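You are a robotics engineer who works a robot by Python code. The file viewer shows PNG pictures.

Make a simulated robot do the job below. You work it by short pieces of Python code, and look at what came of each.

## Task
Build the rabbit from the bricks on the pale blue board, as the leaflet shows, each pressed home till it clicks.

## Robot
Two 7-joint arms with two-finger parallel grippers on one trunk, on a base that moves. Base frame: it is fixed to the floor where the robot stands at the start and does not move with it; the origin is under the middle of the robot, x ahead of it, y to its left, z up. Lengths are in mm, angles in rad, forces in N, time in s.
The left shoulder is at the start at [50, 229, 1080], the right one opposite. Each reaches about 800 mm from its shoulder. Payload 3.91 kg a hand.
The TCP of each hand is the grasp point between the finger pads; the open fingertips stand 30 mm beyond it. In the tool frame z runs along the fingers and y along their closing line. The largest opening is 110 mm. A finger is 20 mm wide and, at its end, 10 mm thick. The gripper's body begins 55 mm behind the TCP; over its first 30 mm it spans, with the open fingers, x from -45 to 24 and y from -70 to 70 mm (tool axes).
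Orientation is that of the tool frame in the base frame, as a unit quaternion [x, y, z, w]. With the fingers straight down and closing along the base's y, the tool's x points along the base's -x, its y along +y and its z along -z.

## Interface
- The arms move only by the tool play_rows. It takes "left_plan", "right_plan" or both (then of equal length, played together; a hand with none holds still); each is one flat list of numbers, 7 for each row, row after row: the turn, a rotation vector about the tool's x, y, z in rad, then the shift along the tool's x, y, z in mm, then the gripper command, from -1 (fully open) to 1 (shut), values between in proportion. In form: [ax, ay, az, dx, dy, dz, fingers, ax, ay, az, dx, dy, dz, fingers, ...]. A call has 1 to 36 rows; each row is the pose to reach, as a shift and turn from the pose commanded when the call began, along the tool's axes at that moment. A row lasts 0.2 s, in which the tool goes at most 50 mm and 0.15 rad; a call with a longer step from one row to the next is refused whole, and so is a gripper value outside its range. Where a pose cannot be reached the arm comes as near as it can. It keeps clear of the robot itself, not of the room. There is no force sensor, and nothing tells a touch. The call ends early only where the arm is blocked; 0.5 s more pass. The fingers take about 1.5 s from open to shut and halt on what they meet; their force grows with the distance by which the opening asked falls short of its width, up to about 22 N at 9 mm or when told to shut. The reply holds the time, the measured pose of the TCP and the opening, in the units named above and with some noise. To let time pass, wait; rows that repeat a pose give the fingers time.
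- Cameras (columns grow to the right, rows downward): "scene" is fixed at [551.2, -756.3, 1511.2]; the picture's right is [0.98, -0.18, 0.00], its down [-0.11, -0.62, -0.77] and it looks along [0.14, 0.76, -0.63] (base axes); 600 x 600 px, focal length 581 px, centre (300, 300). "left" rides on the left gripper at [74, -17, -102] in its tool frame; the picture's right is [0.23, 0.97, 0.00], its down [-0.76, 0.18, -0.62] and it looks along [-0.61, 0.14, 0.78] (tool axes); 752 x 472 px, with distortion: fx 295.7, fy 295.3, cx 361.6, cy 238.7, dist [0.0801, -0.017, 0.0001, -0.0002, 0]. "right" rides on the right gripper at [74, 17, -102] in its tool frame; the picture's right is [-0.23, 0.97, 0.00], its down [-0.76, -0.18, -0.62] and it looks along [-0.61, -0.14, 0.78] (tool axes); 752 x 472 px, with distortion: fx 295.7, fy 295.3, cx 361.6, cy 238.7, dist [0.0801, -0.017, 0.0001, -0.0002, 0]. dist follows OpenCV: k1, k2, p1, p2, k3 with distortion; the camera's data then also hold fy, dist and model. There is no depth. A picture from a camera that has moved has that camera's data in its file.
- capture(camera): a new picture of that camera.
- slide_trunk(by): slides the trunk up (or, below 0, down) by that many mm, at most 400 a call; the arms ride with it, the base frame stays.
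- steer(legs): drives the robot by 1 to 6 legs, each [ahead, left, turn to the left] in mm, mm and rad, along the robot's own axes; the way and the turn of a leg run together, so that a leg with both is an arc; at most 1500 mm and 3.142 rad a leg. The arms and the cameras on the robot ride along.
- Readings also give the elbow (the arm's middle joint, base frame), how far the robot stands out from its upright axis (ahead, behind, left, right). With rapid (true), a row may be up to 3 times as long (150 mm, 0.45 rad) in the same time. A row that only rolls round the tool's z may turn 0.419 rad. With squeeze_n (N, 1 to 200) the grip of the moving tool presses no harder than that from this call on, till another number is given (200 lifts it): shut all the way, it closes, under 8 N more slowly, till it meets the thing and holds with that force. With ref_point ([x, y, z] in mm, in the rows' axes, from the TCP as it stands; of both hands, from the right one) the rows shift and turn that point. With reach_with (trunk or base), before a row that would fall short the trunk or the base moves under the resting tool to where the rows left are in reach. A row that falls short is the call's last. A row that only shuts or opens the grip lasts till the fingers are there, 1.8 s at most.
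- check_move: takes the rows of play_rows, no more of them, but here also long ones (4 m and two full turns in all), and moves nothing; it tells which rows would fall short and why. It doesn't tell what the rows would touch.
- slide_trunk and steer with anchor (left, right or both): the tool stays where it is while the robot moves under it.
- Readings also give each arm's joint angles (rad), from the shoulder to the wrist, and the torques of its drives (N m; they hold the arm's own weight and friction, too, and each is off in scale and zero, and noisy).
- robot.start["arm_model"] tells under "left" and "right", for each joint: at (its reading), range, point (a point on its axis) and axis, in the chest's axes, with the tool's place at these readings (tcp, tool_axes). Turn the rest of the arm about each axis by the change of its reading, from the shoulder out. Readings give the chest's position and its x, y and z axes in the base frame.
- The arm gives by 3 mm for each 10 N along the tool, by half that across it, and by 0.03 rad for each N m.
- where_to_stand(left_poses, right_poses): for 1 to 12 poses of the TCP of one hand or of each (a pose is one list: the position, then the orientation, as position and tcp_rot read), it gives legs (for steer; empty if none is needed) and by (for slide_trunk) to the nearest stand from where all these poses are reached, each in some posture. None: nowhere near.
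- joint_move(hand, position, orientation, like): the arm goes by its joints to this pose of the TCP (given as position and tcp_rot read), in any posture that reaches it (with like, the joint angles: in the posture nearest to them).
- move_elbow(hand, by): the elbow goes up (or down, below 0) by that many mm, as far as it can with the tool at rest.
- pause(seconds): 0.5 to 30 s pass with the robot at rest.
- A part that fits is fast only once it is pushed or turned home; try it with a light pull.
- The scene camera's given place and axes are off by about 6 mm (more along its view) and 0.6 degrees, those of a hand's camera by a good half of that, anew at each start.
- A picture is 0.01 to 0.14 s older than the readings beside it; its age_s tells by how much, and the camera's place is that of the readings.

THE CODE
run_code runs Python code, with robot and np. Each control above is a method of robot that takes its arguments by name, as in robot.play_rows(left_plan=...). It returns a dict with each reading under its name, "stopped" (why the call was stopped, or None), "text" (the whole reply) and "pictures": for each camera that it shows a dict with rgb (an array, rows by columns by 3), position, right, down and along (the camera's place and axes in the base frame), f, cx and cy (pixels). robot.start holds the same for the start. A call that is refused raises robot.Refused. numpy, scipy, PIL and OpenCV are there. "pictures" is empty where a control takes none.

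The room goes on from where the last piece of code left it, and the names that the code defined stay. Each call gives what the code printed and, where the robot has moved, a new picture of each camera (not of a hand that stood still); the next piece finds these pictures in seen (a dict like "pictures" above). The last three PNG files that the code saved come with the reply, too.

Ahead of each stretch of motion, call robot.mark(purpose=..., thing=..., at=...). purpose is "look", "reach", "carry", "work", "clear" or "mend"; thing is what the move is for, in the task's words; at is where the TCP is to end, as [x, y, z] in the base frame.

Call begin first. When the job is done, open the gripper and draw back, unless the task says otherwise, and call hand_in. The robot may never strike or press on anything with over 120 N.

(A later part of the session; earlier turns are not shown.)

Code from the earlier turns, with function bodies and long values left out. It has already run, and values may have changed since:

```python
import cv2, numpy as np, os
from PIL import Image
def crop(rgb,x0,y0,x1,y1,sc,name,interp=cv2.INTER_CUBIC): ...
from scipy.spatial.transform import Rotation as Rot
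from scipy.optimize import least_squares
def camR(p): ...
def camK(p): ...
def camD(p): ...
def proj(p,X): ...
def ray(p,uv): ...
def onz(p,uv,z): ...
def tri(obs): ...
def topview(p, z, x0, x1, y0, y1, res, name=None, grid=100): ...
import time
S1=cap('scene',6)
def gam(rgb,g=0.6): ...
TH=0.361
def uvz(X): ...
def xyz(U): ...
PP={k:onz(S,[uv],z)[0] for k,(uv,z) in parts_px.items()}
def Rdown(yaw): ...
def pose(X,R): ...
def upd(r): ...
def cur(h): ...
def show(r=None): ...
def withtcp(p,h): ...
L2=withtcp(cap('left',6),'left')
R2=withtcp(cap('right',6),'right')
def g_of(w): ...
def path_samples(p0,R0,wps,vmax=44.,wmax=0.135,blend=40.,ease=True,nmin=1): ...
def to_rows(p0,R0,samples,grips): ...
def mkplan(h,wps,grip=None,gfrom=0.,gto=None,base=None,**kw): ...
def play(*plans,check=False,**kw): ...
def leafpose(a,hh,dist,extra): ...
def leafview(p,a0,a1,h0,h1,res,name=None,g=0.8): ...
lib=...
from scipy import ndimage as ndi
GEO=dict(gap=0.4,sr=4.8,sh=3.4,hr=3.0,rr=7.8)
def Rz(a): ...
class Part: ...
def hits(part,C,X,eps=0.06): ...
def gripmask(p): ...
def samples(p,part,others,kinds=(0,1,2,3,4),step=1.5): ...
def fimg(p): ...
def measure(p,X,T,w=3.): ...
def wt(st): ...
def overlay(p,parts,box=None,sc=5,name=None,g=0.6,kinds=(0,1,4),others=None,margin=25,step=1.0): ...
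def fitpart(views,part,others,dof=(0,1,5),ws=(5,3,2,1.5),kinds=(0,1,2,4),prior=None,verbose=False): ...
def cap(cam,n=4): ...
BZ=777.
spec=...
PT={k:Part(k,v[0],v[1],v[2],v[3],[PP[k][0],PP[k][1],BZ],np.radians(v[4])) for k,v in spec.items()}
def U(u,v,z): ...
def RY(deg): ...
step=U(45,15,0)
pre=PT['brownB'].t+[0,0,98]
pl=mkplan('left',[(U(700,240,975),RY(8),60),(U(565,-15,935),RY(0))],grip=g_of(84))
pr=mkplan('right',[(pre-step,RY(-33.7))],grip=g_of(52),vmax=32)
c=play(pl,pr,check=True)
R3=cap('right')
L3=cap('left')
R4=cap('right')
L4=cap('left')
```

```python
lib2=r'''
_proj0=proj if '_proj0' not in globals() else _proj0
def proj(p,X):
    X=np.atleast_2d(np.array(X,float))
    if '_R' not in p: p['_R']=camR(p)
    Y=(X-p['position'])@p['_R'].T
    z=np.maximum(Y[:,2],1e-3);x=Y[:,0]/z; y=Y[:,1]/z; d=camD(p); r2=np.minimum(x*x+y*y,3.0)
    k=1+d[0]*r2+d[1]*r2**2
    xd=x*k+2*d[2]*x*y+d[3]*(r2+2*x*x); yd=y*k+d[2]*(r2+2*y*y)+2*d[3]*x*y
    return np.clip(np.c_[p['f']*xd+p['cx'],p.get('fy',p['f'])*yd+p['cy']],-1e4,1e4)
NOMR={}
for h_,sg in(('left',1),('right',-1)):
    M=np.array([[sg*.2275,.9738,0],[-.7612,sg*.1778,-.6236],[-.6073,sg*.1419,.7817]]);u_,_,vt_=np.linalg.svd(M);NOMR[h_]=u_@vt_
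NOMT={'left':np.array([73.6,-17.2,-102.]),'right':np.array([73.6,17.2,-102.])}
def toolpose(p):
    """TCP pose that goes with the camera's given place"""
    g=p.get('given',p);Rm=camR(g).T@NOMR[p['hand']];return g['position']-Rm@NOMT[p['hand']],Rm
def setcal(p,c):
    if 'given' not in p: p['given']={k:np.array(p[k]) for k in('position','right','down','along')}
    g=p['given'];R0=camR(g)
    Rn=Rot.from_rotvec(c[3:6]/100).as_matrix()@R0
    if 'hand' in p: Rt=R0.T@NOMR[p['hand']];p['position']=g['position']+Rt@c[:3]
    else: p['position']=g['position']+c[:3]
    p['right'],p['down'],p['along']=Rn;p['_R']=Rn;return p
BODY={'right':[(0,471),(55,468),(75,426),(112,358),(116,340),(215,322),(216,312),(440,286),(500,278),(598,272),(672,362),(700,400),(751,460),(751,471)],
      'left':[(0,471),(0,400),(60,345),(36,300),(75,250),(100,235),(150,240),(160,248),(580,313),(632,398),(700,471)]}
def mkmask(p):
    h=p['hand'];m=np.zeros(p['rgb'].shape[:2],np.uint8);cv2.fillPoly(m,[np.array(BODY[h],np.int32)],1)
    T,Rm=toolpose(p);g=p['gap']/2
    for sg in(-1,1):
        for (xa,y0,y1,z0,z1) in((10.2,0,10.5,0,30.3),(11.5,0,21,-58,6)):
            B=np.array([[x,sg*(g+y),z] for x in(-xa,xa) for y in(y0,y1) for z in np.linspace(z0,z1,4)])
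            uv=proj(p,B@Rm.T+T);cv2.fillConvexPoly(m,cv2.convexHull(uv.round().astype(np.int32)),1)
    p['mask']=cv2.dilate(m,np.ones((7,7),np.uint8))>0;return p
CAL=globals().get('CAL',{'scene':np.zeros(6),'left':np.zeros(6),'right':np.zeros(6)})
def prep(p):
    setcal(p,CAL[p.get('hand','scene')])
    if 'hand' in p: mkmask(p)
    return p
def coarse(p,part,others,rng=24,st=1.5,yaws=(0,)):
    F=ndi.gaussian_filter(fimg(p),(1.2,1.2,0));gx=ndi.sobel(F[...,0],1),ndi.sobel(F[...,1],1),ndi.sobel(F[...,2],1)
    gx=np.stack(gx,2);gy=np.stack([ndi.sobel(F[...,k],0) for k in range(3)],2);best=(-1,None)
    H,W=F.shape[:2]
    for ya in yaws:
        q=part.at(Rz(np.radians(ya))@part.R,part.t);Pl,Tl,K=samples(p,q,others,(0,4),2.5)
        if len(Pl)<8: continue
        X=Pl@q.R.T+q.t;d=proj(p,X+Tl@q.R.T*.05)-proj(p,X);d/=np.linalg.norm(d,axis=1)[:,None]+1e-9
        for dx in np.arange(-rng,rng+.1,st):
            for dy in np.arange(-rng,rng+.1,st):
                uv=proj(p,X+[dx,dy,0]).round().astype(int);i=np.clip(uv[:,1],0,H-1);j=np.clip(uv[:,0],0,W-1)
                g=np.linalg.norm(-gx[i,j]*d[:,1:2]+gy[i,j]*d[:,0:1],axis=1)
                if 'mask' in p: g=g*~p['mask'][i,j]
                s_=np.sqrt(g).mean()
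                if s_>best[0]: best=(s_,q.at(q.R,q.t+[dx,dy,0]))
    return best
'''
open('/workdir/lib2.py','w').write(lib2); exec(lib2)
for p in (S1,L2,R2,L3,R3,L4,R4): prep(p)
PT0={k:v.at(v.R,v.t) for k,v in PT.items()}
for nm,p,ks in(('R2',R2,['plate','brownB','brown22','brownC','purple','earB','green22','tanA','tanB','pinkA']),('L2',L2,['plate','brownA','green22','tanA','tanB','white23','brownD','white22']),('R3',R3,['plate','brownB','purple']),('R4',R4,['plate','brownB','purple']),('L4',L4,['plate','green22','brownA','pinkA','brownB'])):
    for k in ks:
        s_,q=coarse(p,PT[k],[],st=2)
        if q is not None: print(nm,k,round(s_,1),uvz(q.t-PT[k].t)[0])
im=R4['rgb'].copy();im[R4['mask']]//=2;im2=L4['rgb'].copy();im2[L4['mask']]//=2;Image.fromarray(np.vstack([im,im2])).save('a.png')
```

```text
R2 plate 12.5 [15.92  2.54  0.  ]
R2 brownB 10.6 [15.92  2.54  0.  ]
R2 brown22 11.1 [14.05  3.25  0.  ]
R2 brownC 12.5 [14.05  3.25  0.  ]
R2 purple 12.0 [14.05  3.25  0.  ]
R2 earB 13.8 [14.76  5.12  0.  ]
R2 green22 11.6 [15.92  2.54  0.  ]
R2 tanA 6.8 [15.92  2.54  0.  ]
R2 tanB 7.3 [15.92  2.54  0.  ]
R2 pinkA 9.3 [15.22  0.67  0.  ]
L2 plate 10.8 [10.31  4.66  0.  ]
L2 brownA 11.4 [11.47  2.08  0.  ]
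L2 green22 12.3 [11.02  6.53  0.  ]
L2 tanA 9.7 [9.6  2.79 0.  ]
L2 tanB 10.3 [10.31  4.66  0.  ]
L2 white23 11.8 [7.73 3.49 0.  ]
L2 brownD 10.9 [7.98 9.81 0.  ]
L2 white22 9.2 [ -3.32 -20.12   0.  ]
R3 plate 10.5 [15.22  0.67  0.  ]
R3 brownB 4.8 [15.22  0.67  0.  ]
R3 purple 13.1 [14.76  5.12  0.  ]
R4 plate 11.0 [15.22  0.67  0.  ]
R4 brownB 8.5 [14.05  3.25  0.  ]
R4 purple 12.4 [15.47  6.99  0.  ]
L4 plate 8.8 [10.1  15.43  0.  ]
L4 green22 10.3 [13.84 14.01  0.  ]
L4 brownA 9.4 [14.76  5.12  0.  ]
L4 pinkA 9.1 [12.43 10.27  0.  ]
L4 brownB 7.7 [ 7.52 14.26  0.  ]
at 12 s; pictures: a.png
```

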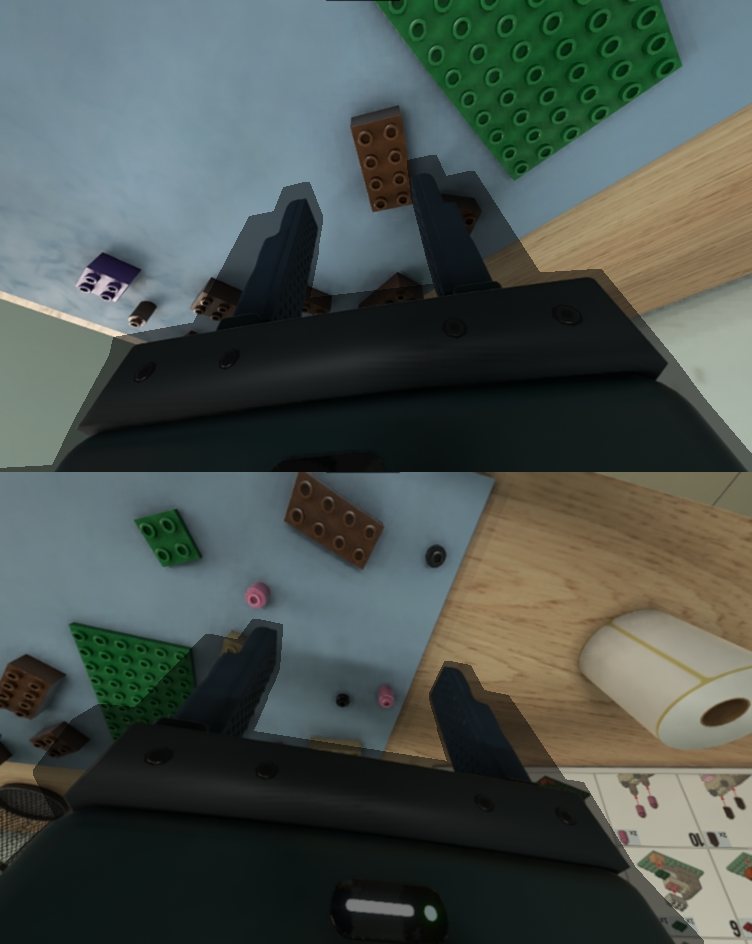

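```python
lib3=r'''
def collect(p,parts,w,kinds=(0,1,2,4),others=None):
    out=[]
    for q in parts:
        near=np.linalg.norm(q.t-p['position'])<300
        Pl,Tl,K=samples(p,q,others or parts,kinds if near else tuple(k for k in kinds if k in(0,4)),1.5 if near else 3.)
        if len(Pl)<4: continue
        m,n,st,off=measure(p,Pl@q.R.T+q.t,Tl@q.R.T,w);out.append((q.name,Pl,m,n,wt(st),K))
    return out
def rob(r,sg): return np.sign(r)*sg*np.sqrt(np.log1p((r/sg)**2)+1e-14)
def fitcam(p,parts,c0,ws=(8,6,4,3,2,1.5),kinds=(0,1,2,4)):
    c=np.array(c0,float);D={q.name:q for q in parts};p=dict(p)
    for w in ws:
        setcal(p,c);ms=collect(p,parts,w,kinds if w<3.5 else (0,4))
        X=np.vstack([a[1]@D[a[0]].R.T+D[a[0]].t for a in ms]);m,n,W_=[np.concatenate([a[i] for a in ms]) for i in(2,3,4)]
        f=lambda x: np.r_[rob(((proj(setcal(p,x),X)-m)*n).sum(1)*W_,w/4+.1),(x-c0)*.05]
        c=least_squares(f,c,jac='3-point').x
    setcal(p,c);r=((proj(p,X)-m)*n).sum(1)[W_>.5]
    return c,p,float(np.median(np.abs(r)))
'''
open('/workdir/lib3.py','w').write(lib3); exec(lib3)
sh=U(14,3,0)
PT={k:v.at(v.R,v.t+sh) for k,v in PT0.items()}
CAL['scene']=np.r_[sh,0,0,0];prep(S1)
VC={}
for nm,p,c0 in(('R2',R2,[0,0,0,0,0,0]),('R3',R3,[0,0,0,0,0,0]),('R4',R4,[0,0,0,0,0,0]),('L2',L2,[-4,-2,0,0,0,0]),('L3',L3,[-2,-5,-7,0,0,0]),('L4',L4,[-2,-5,-7,0,0,0])):
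    c,pp,e=fitcam(p,list(PT.values()),np.array(c0,float),ws=(10,8,8,6,4,3,2,2)); VC[nm]=pp;print(nm,c,e)
Image.fromarray(np.vstack([overlay(VC[k],list(PT.values()),(0,0,752,330),2,kinds=(0,4)) for k in('L4','R4')])).save('a.png')
Image.fromarray(np.vstack([overlay(VC[k],list(PT.values()),(0,0,752,330),2,kinds=(0,4)) for k in('L2','R2')])).save('b.png')
```

```text
R2 [ 1.98 -0.94 -2.07 -0.09 -0.32  0.33] 0.3387872414718927
R3 [ 4.92 -2.44 -2.98 -0.1  -0.74  0.51] 0.4310081202611184
R4 [ 4.08 -1.94 -3.45 -0.01 -0.79  0.58] 0.4889276379657254
L2 [ 0.35 -2.2  -7.02 -0.18 -0.32  0.21] 0.40963356466166845
L3 [  1.46  -2.35 -11.53  -1.12  -0.15   0.98] 0.4322412225442339
L4 [  0.51  -2.09 -10.83  -1.08   0.09   0.39] 0.5590218518669008
at 12 s; pictures: a.png, b.png
```

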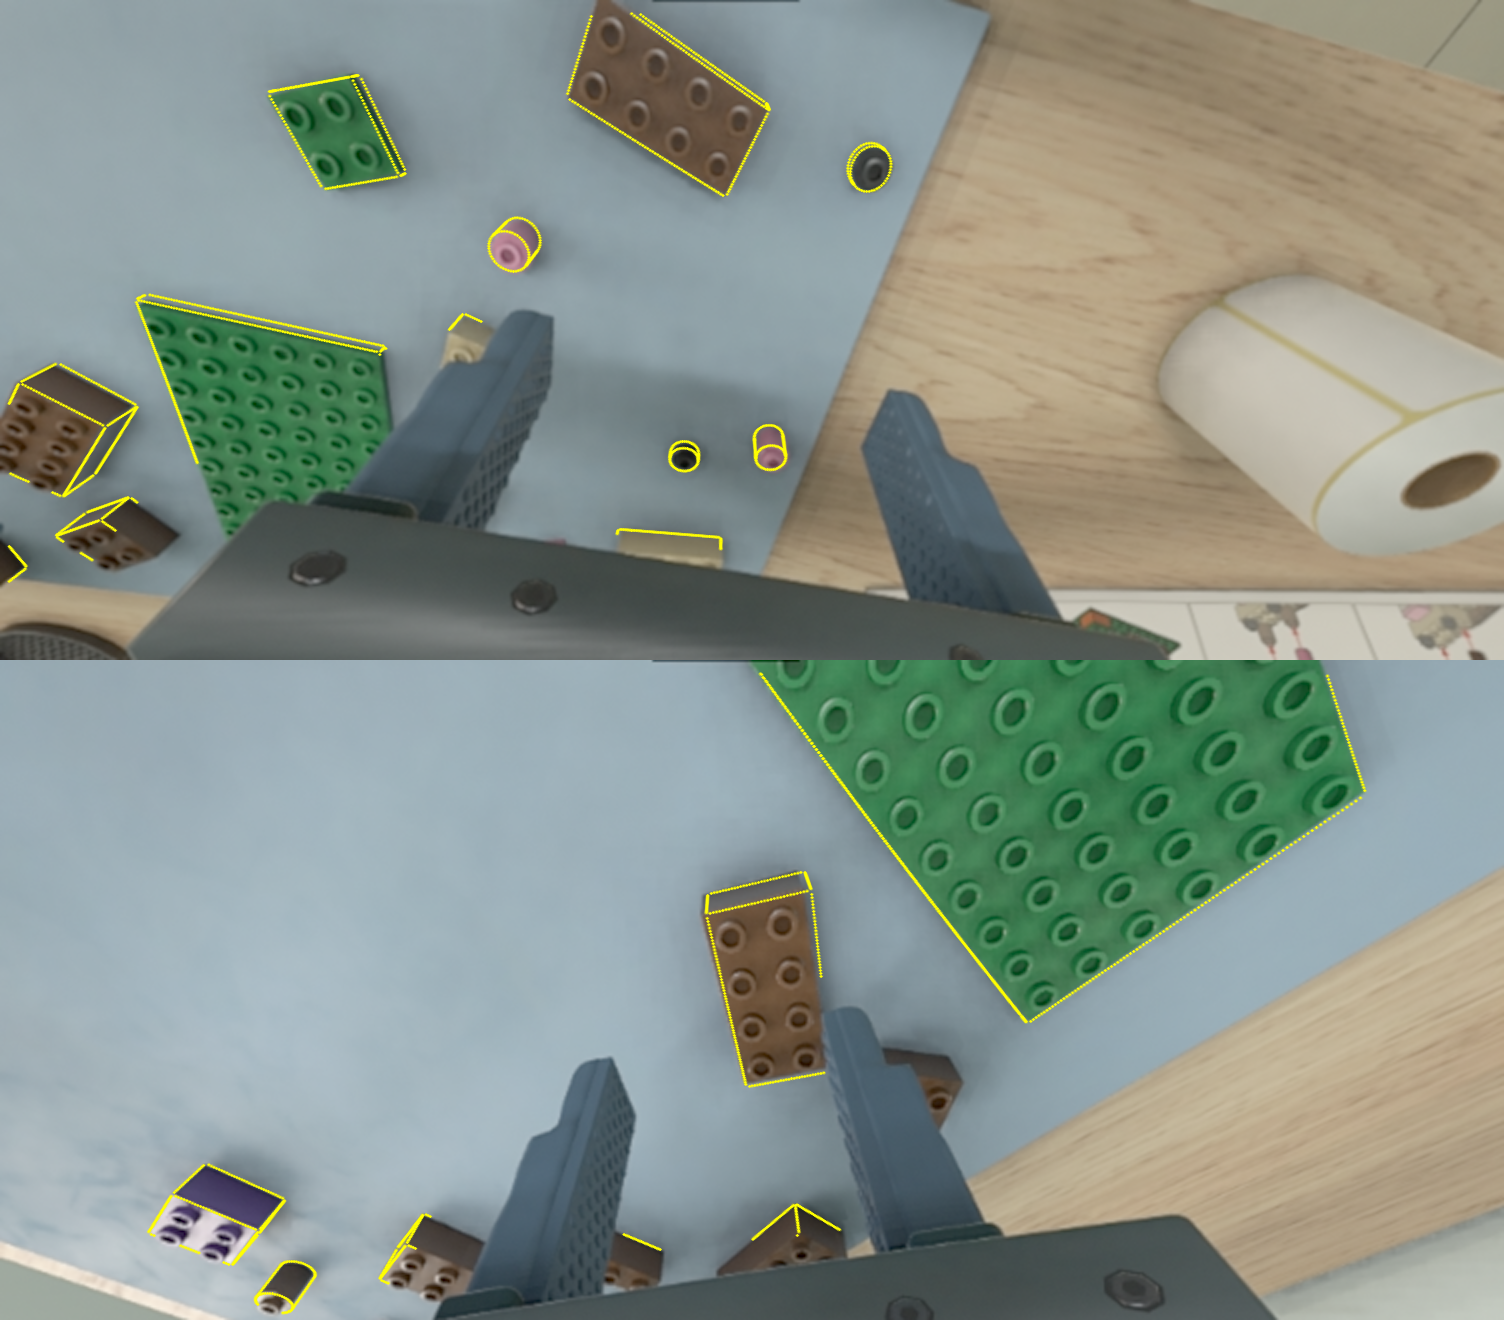

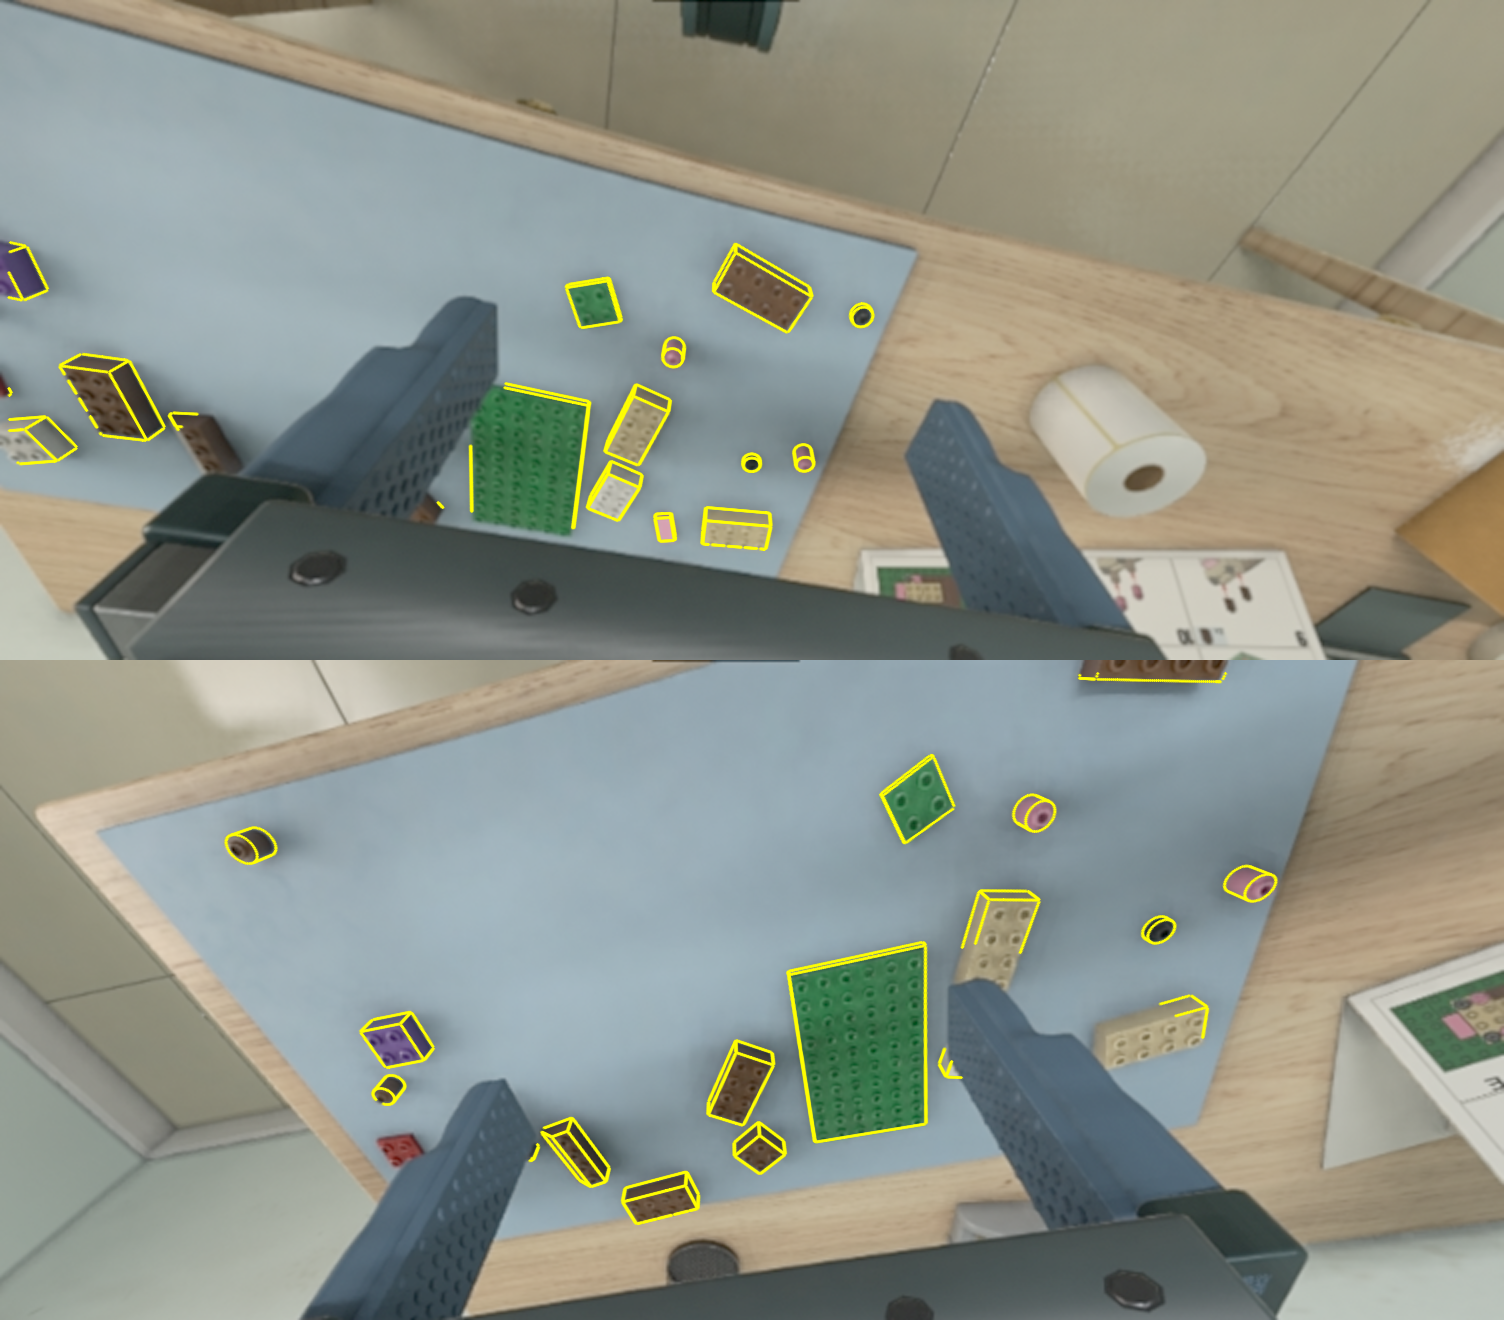

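```python
lib4=r'''
GN=['gap','hb','hp','hbase','sh','sr','hr','rr','scale']
def hkey(q): return 'hbase' if q.name=='plate' else ('hb' if q.h>12 else 'hp')
def deriv(q,Pl,K):
    Dv=np.zeros((len(Pl),3,len(GN)));ih=GN.index(hkey(q));st=np.isin(K,(1,2,3))
    Dv[:,2,ih]=np.clip(Pl[:,2]/q.h,0,1)
    if st.any():
        Sx=q.studs();c=Sx[np.linalg.norm(Pl[:,None,:2]-Sx[None],axis=2).argmin(1)];e=Pl[:,:2]-c;e/=np.linalg.norm(e,axis=1)[:,None]+1e-9
        Dv[np.isin(K,(1,2)),2,4]=1
        m=np.isin(K,(1,3));Dv[m,:2,5]=e[m];m=K==2;Dv[m,:2,6]=e[m]
    b=~st
    if q.kind=='round': Dv[b,:2,7]=Pl[b,:2]/GEO['rr']
    else:
        for ax,nn in((0,q.nx),(1,q.ny)):
            m=b&(np.abs(np.abs(Pl[:,ax])-(nn*8-GEO['gap']/2))<1e-3);Dv[m,ax,0]=-.5*np.sign(Pl[m,ax])
    Dv[:,:2,8]=Pl[:,:2]/100
    return Dv
def BA(obs,parts,geo=(),cams=('scene','left','right'),freez=True,sg=.5,pv=None,calprior=None,calsig=None):
    """obs: list of (view, measurements); parts: dict (changed in place)"""
    global BZ
    names=sorted({a[0] for p,ms in obs for a in ms});ix={k:i for i,k in enumerate(names)};gi=[GN.index(g) for g in geo]
    D=[]
    for p,ms in obs:
        idx=np.concatenate([np.full(len(a[1]),ix[a[0]]) for a in ms]);Pl,m,n,W_=[np.concatenate([a[i] for a in ms]) for i in(1,2,3,4)]
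        Dv=np.concatenate([deriv(parts[a[0]],a[1],a[5]) for a in ms])[:,:,gi]
        D.append((dict(p),idx,Pl,m,n,W_*p.get('w',1.),Dv))
    nc=len(cams);t0=np.array([parts[k].t for k in names]);y0=np.array([parts[k].yaw for k in names]);npt=len(names)
    o1=6*nc;o2=o1+1;o3=o2+len(gi);o4=o3+3*npt
    x0=np.r_[np.concatenate([CAL[c] for c in cams]) if cams else [],np.zeros(1+len(gi)+3*npt+(6*len(D) if pv else 0))]
    def res(x,split=False):
        pp=x[o3:o4].reshape(-1,3);t=t0+np.c_[pp[:,:2],np.full(npt,x[o1]*freez)];y=y0+pp[:,2]/30;c,s_=np.cos(y),np.sin(y);out=[]
        for j,(p,idx,Pl,m,n,W_,Dv) in enumerate(D):
            cn=p.get('hand','scene');cc=x[6*cams.index(cn):6*cams.index(cn)+6] if cn in cams else CAL[cn]
            if pv: cc=cc+x[o4+6*j:o4+6*j+6]
            setcal(p,cc);L=Pl+Dv@x[o2:o3]
            X=np.c_[c[idx]*L[:,0]-s_[idx]*L[:,1],s_[idx]*L[:,0]+c[idx]*L[:,1],L[:,2]]+t[idx]
            r=((proj(p,X)-m)*n).sum(1);out.append(r[W_>.3*p.get('w',1.)] if split else rob(r,sg)*W_)
        if split: return out
        for i,cn in enumerate(cams):
            sig=np.array([8,8,8,1.2,1.2,1.2]) if cn=='scene' else (np.array([3,3,3,.6,.6,.6]) if calsig is None else calsig)
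            out.append((x[6*i:6*i+6]-(0 if calprior is None or cn not in calprior else calprior[cn]))/sig*1.5)
        out.append(x[o1:o4]*.03)
        if pv: out.append(x[o4:]/np.tile([pv,pv,pv,pv/3,pv/3,pv/3],len(D))*1.5)
        return np.concatenate(out)
    so=least_squares(res,x0,max_nfev=12,x_scale=1.);x=so.x
    for i,cn in enumerate(cams): CAL[cn]=x[6*i:6*i+6].copy()
    dz=x[o1]*freez;BZ+=dz;dg=dict(zip(geo,x[o2:o3]))
    for k,q in parts.items():
        q.t=q.t+[0,0,dz]
        if k in ix: pp=x[o3:o4].reshape(-1,3)[ix[k]];q.t[:2]+=pp[:2];q.R=Rz(y0[ix[k]]+(pp[2]/30 if q.kind!='round' else 0))
        q.h+=dg.get(hkey(q),0)
    for g in geo:
        if g in GEO: GEO[g]+=dg[g]
    return dict(med=[round(float(np.median(np.abs(r))),2) for r in res(x,True)],scale=dg.get('scale'),pv=x[o4:].reshape(-1,6).round(2) if pv else None)
'''
open('/workdir/lib4.py','w').write(lib4); exec(lib4)
t=time.time()
views=[S1,L2,R2,L3,R3,L4,R4]
obs=[(S1,collect(S1,list(PT.values()),2))]+[(VC[k],collect(VC[k],list(PT.values()),3,(0,4))) for k in VC]
print(BA(obs,PT,sg=1.),CAL,BZ,time.time()-t)
for w,kinds,geo in((3,(0,4),('hb','hp','hbase')),(2.5,(0,1,2,4),GN[:-1]),(2,(0,1,2,4),GN[:-1]),(1.5,(0,1,2,4),GN[:-1])):
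    obs=[(prep(p),collect(p,list(PT.values()),w,kinds)) for p in views]
    print(BA(obs,PT,geo=geo),CAL,BZ,GEO,[PT[k].h for k in('plate','red','brownA')],time.time()-t)
overlay(prep(R4),list(PT.values()),(330,0,700,230),4,'a.png',kinds=(0,1,2,4))
overlay(prep(L4),list(PT.values()),(50,0,470,270),3.5,'b.png',kinds=(0,1,4));
```

```text
{'med': [0.23, 0.22, 0.46, 0.25, 0.33, 0.53, 0.37], 'scale': None, 'pv': None} {'scene': array([ 9.18, -0.12, -2.95, -0.3 ,  0.11,  0.43]), 'left': array([ 7.24, -2.48, -4.33,  0.28, -1.01,  0.64]), 'right': array([ 5.81,  1.84,  2.74,  0.29, -0.45,  0.7 ])} 769.5402637376346 7.9091551303863525
{'med': [0.19, 0.27, 0.19, 0.49, 0.34, 0.3, 0.24], 'scale': None, 'pv': None} {'scene': array([ 8.89,  1.66, -3.65, -0.27, -0.01,  0.38]), 'left': array([ 5.95, -2.67, -4.3 ,  0.22, -0.97,  0.5 ]), 'right': array([ 5.27,  2.04,  3.02,  0.34, -0.34,  0.6 ])} 770.4874162594499 {'gap': 0.4, 'sr': 4.8, 'sh': 3.4, 'hr': 3.0, 'rr': 7.8} [np.float64(5.0296034726311705), np.float64(4.594742331045074), np.float64(18.304316428621483)] 16.208100080490112
{'med': [0.17, 0.29, 0.19, 0.62, 0.8, 0.3, 0.23], 'scale': None, 'pv': None} {'scene': array([ 9.31,  2.48, -4.54, -0.3 , -0.  ,  0.39]), 'left': array([ 5.56, -3.71, -4.41,  0.24, -0.99,  0.48]), 'right': array([ 4.88,  1.78,  2.53,  0.29, -0.28,  0.6 ])} 771.2558780430873 {'gap': np.float64(0.665244570327184), 'sr': np.float64(4.49803582328377), 'sh': np.float64(3.781502761950181), 'hr': np.float64(2.9868734287344374), 'rr': np.float64(7.774326484202322)} [np.float64(4.928258006631154), np.float64(4.756189913721117), np.float64(18.43897576861981)] 27.146907806396484
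{'med': [0.17, 0.29, 0.19, 0.62, 0.81, 0.28, 0.21], 'scale': None, 'pv': None} {'scene': array([ 9.55,  2.27, -5.  , -0.33,  0.01,  0.39]), 'left': array([ 5.49, -4.09, -4.35,  0.24, -0.99,  0.47]), 'right': array([ 4.62,  1.6 ,  2.45,  0.24, -0.25,  0.62])} 771.307374129145 {'gap': np.float64(0.690386778236581), 'sr': np.float64(4.478888078983307), 'sh': np.float64(3.9463570085075), 'hr': np.float64(2.9564327954147247), 'rr': np.float64(7.737346221833098)} [np.float64(4.9295027638580375), np.float64(4.791726333127106), np.float64(18.458047581983738)] 39.43934416770935
{'med': [0.15, 0.28, 0.18, 0.57, 0.68, 0.27, 0.19], 'scale': None, 'pv': None} {'scene': array([ 8.82,  2.19, -4.96, -0.33, -0.07,  0.34]), 'left': array([ 5.23, -3.89, -4.36,  0.22, -0.95,  0.4 ]), 'right': array([ 4.54,  1.63,  2.45,  0.23, -0.22,  0.53])} 771.1312177438797 {'gap': np.float64(0.6699738330719218), 'sr': np.float64(4.515643623779675), 'sh': np.float64(3.982654217097594), 'hr': np.float64(2.9347882167570924), 'rr': np.float64(7.717406314612986)} [np.float64(5.078810456894775), np.float64(4.895493715396586), np.float64(18.48637251104409)] 51.49949049949646
at 12 s; pictures: a.png, b.png
```

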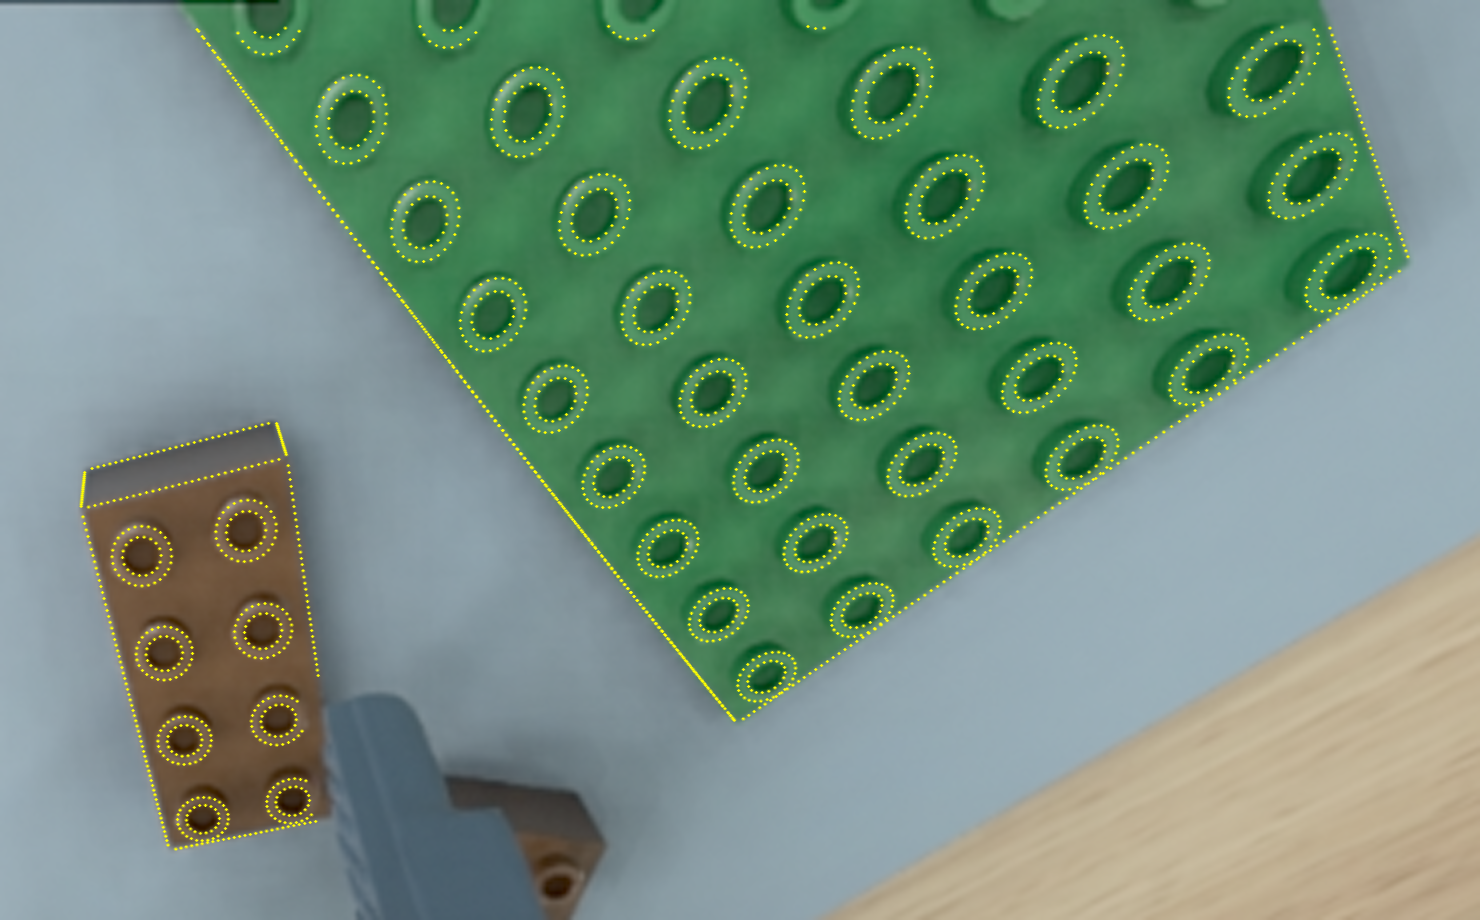

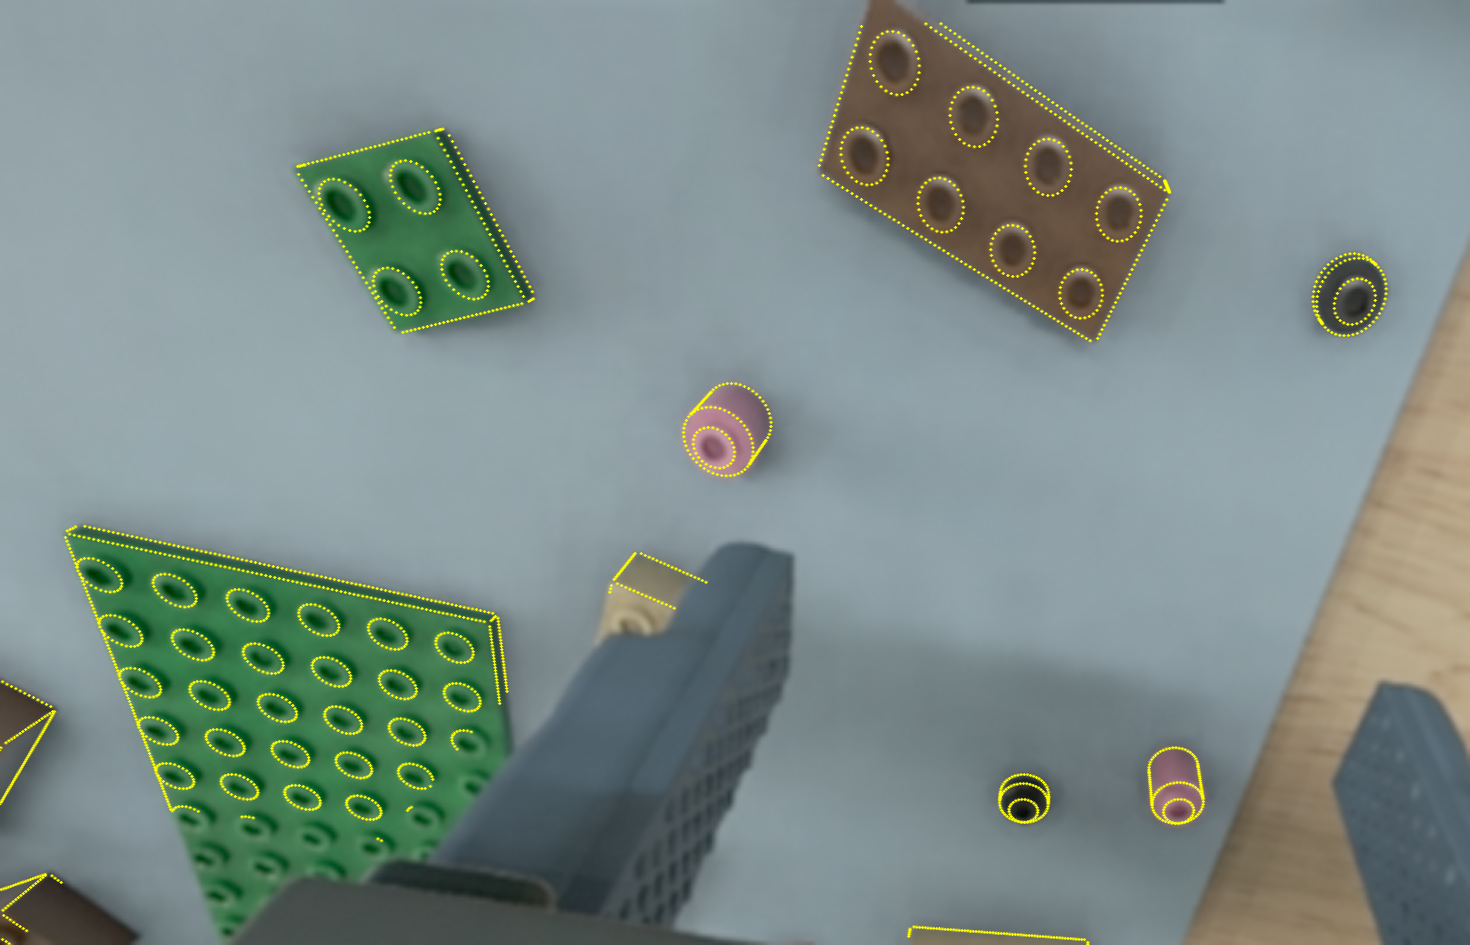

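```python
import copy
for k,p in(('R2',R2),('R3',R3),('R4',R4),('L2',L2),('L3',L3),('L4',L4)):
    c,pp,e=fitcam(p,list(PT.values()),CAL[p['hand']],ws=(3,2,1.5)); VC[k]=pp;print(k,c-CAL[p['hand']],round(e,2))
obs=[(prep(S1),collect(S1,list(PT.values()),1.5))]+[(VC[k],collect(VC[k],list(PT.values()),1.5)) for k in VC]
sav=(copy.deepcopy(PT),copy.deepcopy(CAL),dict(GEO),BZ)
o=BA(obs,PT,geo=GN,pv=.5);print(o,CAL,BZ,GEO,[PT[k].h for k in('plate','red','brownA')])
PT,CAL,GEO_,BZ=copy.deepcopy(sav);GEO.update(GEO_)
for h in('left','right'):
    a=robot.capture(camera=h);print(a.keys(),a['pictures'][h]['position'],a['pictures'][h]['age_s'])
print(R4['given'],L4['given'])
```

```text
R2 [-0.12 -0.99 -0.23 -0.08 -0.16 -0.12] 0.18
R3 [ 0.75 -0.53  0.62  0.09 -0.16  0.23] 0.2
R4 [ 0.06  0.14 -0.07  0.06  0.03  0.11] 0.17
L2 [-1.49  2.24  0.55 -0.26  0.33 -0.01] 0.23
L3 [ 0.15  1.16  0.01 -0.34  0.28  0.74] 0.19
L4 [-0.04  1.19  0.71  0.    0.42  0.12] 0.22
{'med': [0.14, 0.14, 0.15, 0.15, 0.21, 0.16, 0.18], 'scale': np.float64(0.17759214807540302), 'pv': array([[ 0.02,  0.01, -0.02, -0.01, -0.01, -0.  ],
       [ 0.01, -0.1 , -0.17, -0.01,  0.02, -0.15],
       [ 0.37, -0.14,  0.38, -0.05, -0.06,  0.17],
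       [-0.31,  0.27, -0.14,  0.07,  0.05, -0.02],
       [-0.17,  0.39,  0.08,  0.05, -0.17, -0.23],
       [ 0.5 , -0.22, -0.31, -0.09, -0.01,  0.38],
       [-0.29, -0.21,  0.14,  0.04,  0.17, -0.14]])} {'scene': array([ 5.85,  2.4 , -5.6 , -0.36, -0.56, -0.18]), 'left': array([ 1.51, -1.28, -3.7 , -0.03, -0.09,  0.03]), 'right': array([ 2.53,  1.15,  2.73,  0.1 ,  0.08, -0.03])} 770.3038180157712 {'gap': np.float64(0.7108859814264622), 'sr': np.float64(4.56878366021956), 'sh': np.float64(4.098193617490106), 'hr': np.float64(2.88679896771272), 'rr': np.float64(7.754426174059062)} [np.float64(5.491446061995095), np.float64(5.235907437155958), np.float64(18.471014665998666)]
dict_keys(['stopped', 'text', 'taken', 'pictures']) [ 506.6  170.2 1035.2] 0.097
dict_keys(['stopped', 'text', 'taken', 'pictures']) [752.2  18.  975.4] 0.099
{'position': array([752.2,  18. , 975.4]), 'right': array([ 0.44,  0.9 , -0.  ]), 'down': array([ 0.7 , -0.34,  0.62]), 'along': array([ 0.56, -0.28, -0.78])} {'position': array([ 506.6,  170.2, 1035.2]), 'right': array([-0.56,  0.83,  0.  ]), 'down': array([0.65, 0.43, 0.62]), 'along': array([ 0.52,  0.35, -0.78])}
at 12 s; pictures: none, as the robot has not moved
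```

```python
def zoom(p,box,sc,g=0.55,ticks=10):
    x0,y0,x1,y1=box
    F=cv2.resize(fimg(p)[y0:y1,x0:x1],None,fx=sc,fy=sc,interpolation=cv2.INTER_CUBIC)
    im=np.ascontiguousarray(np.clip((np.clip(F,0,255)/255)**g*255,0,255).astype(np.uint8))
    if ticks:
        for x in range(-(-x0//ticks)*ticks,x1,ticks):
            j=int((x-x0+.5)*sc);cv2.line(im,(j,0),(j,8),(255,0,0));cv2.putText(im,str(x),(j-12,20),0,.35,(255,0,0))
        for y in range(-(-y0//ticks)*ticks,y1,ticks):
            i=int((y-y0+.5)*sc);cv2.line(im,(0,i),(8,i),(255,0,0));cv2.putText(im,str(y),(10,i+4),0,.35,(255,0,0))
    return im
def sv(im,n): Image.fromarray(im).save(n)
sv(np.vstack([np.hstack([zoom(R2,(205,200,285,280),7),zoom(R2,(462,150,542,230),7)]),np.hstack([zoom(R4,(255,190,335,270),7),zoom(R4,(395,165,475,245),7)])]),'a.png')
sv(np.vstack([np.hstack([zoom(L2,(185,138,265,218),7),zoom(L2,(440,190,520,270),7)]),np.hstack([zoom(L4,(215,145,295,225),7),zoom(L4,(420,185,500,265),7)])]),'b.png')
```

```text
at 12 s; pictures: a.png, b.png
```

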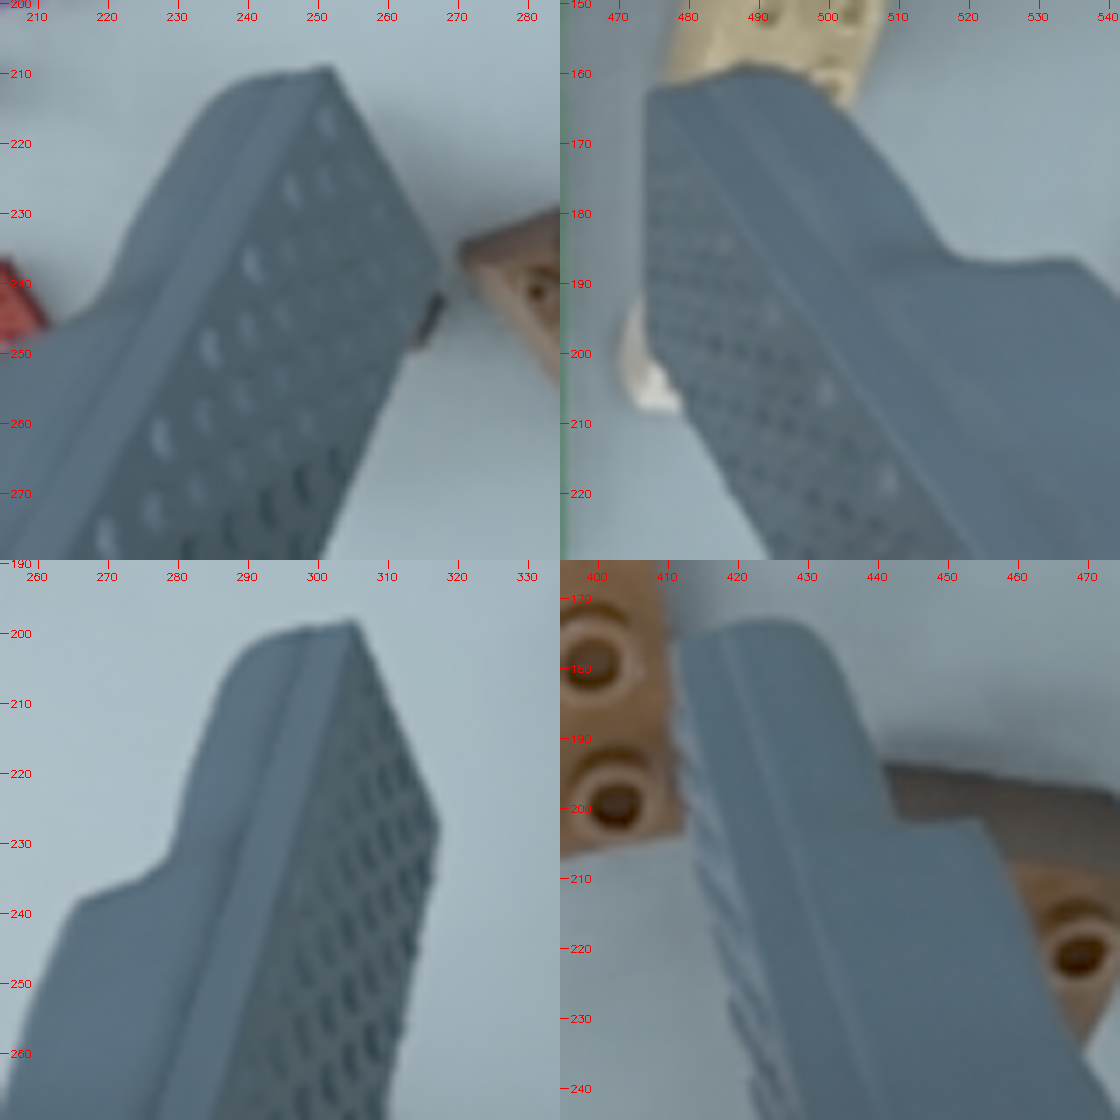

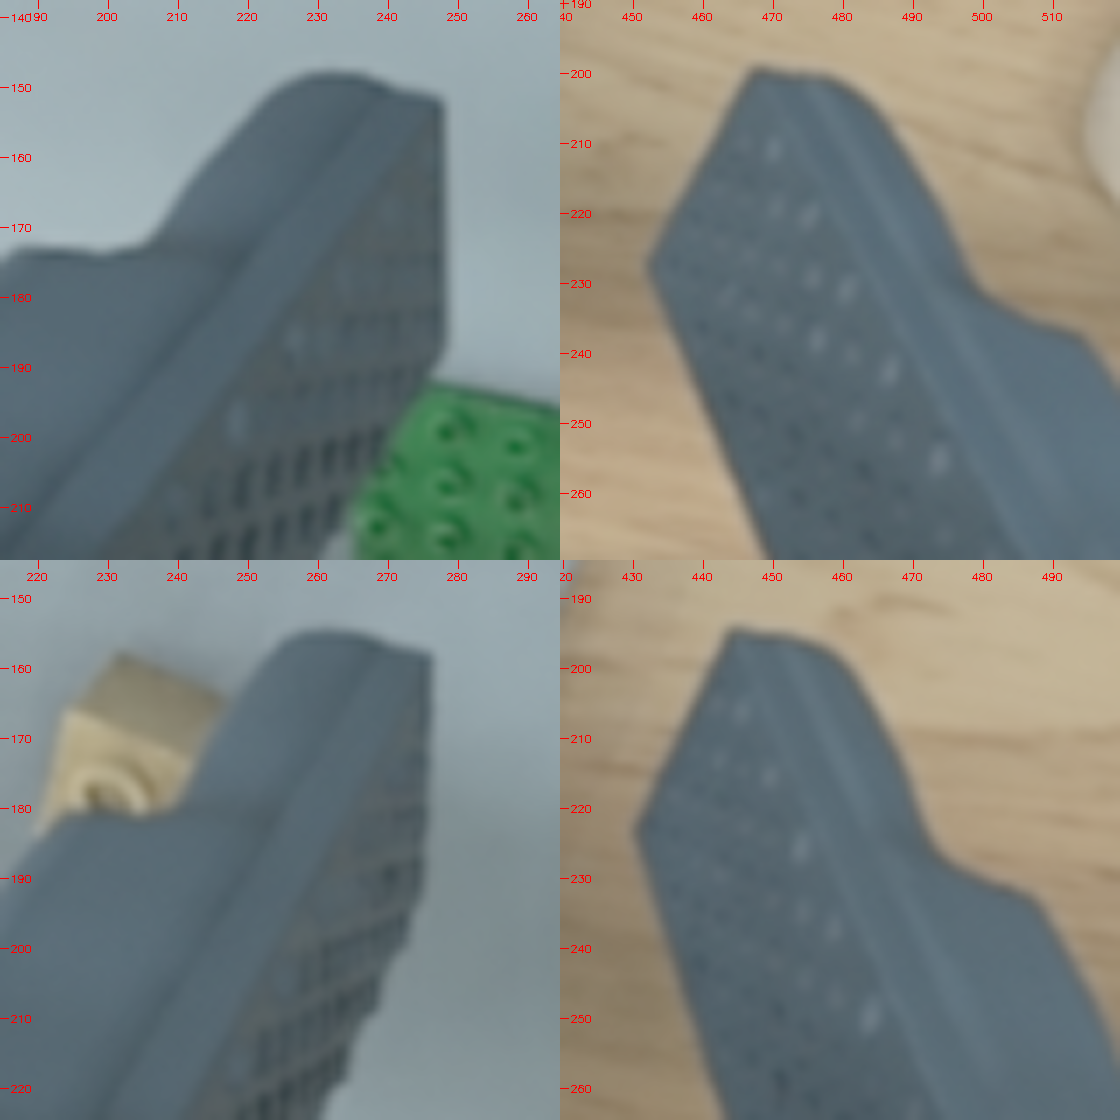

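```python
FP={'right':[(R2,-1,1,(252.0,208.8)),(R2,-1,-1,(267.8,237.5)),(R2,1,1,(473.7,162.3)),(R2,1,-1,(473.6,199.3)),(R4,-1,1,(305.4,198.1)),(R4,-1,-1,(317.6,227.6)),(R4,1,1,(410.0,175.7))],
'left':[(L2,-1,1,(248.0,151.7)),(L2,-1,-1,(248.4,188.5)),(L2,1,1,(467.3,198.8)),(L2,1,-1,(451.7,227.3)),(L4,-1,1,(276.4,158.0)),(L4,-1,-1,(274.7,193.5)),(L4,1,1,(443.9,194.0)),(L4,1,-1,(430.1,223.2))]}
FC={}
for h in FP:
    def f(x,raw=False):
        r=[]
        for p,sy,sx,uv in FP[h]:
            q=setcal(dict(p),x[:6]);T,Rm=toolpose(q)
            r+=list(proj(q,Rm@[sx*x[6],sy*(p['gap']/2+x[7]),30]+T)[0]-uv)
        return np.array(r) if raw else np.r_[np.array(r)/.3,x[3:6]/.25,x[7]/.3]
    so=least_squares(f,np.r_[np.zeros(6),10,0]);FC[h]=so.x[:6];print(h,so.x,f(so.x,True),np.sqrt(np.diag(np.linalg.inv(so.jac.T@so.jac))))
for k in range(2):
    obs=[(prep(S1),collect(S1,list(PT.values()),1.5))]+[(VC[k],collect(VC[k],list(PT.values()),1.5)) for k in VC]
    o=BA(obs,PT,geo=GN[:-1],pv=.6,calprior=FC,calsig=np.array([.3,.3,.3,.15,.15,.15]));print(o,CAL,BZ,GEO,[PT[k].h for k in('plate','red','brownA')])
    for j,k in enumerate(VC): setcal(VC[k],CAL[VC[k]['hand']]+o['pv'][j+1])
```

```text
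right [4.89 1.72 2.27 0.02 0.14 0.21 9.8  0.52] [-0.42 -0.27  0.03  0.1   0.04  0.2  -0.23 -0.74  0.17 -0.34  0.38  0.6   0.06  0.45] [0.43 0.38 0.5  0.25 0.23 0.12 0.08 0.16]
left [ 2.13  0.54 -2.41  0.04 -0.03 -0.22  9.67  0.49] [-0.3   0.16 -0.09 -0.47  0.17 -0.27  0.17  0.41  0.29  0.3   0.26 -0.16 -0.17 -0.26 -0.32  0.3 ] [0.51 0.42 0.69 0.25 0.24 0.11 0.08 0.24]
{'med': [0.14, 0.14, 0.15, 0.15, 0.21, 0.16, 0.17], 'scale': None, 'pv': array([[ 0.02,  0.02, -0.04, -0.01, -0.02, -0.01],
       [-0.63,  0.33,  0.31,  0.04, -0.09, -0.3 ],
       [ 0.29, -0.25,  0.63, -0.03, -0.04,  0.09],
       [-0.41,  0.13,  0.11,  0.06,  0.09, -0.08],
       [-0.03,  0.53, -0.13,  0.03, -0.15, -0.18],
       [ 0.71, -0.31, -0.71, -0.12,  0.02,  0.47],
       [ 0.  , -0.38, -0.25,  0.  ,  0.21, -0.05]])} {'scene': array([ 3.98,  4.38, -6.53, -0.37, -0.57, -0.23]), 'left': array([ 2.31,  0.5 , -2.68, -0.  ,  0.02, -0.08]), 'right': array([4.71, 1.77, 2.54, 0.06, 0.12, 0.04])} 770.4623849069852 {'gap': np.float64(0.705347430405087), 'sr': np.float64(4.568733532781764), 'sh': np.float64(4.103192122642538), 'hr': np.float64(2.886894695719439), 'rr': np.float64(7.788607962086023)} [np.float64(5.484465920914257), np.float64(5.172371366870252), np.float64(18.454167325291248)]
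{'med': [0.14, 0.14, 0.15, 0.15, 0.21, 0.16, 0.18], 'scale': None, 'pv': array([[ 0.02,  0.02, -0.04, -0.01, -0.02, -0.01],
       [-0.62,  0.33,  0.31,  0.04, -0.09, -0.3 ],
       [ 0.29, -0.25,  0.63, -0.03, -0.04,  0.09],
       [-0.43,  0.14,  0.11,  0.06,  0.09, -0.09],
       [-0.02,  0.53, -0.11,  0.03, -0.15, -0.18],
       [ 0.71, -0.31, -0.71, -0.12,  0.02,  0.47],
       [ 0.01, -0.38, -0.26,  0.01,  0.21, -0.05]])} {'scene': array([ 3.97,  4.28, -6.73, -0.38, -0.57, -0.22]), 'left': array([ 2.31,  0.5 , -2.68, -0.  ,  0.02, -0.08]), 'right': array([4.71, 1.77, 2.53, 0.06, 0.12, 0.04])} 770.444799233523 {'gap': np.float64(0.7132235466289331), 'sr': np.float64(4.571136998373584), 'sh': np.float64(4.102910873559775), 'hr': np.float64(2.887186320188474), 'rr': np.float64(7.770989023175177)} [np.float64(5.524285939177833), np.float64(5.225903825844517), np.float64(18.464609724484806)]
at 12 s; pictures: none, as the robot has not moved
```

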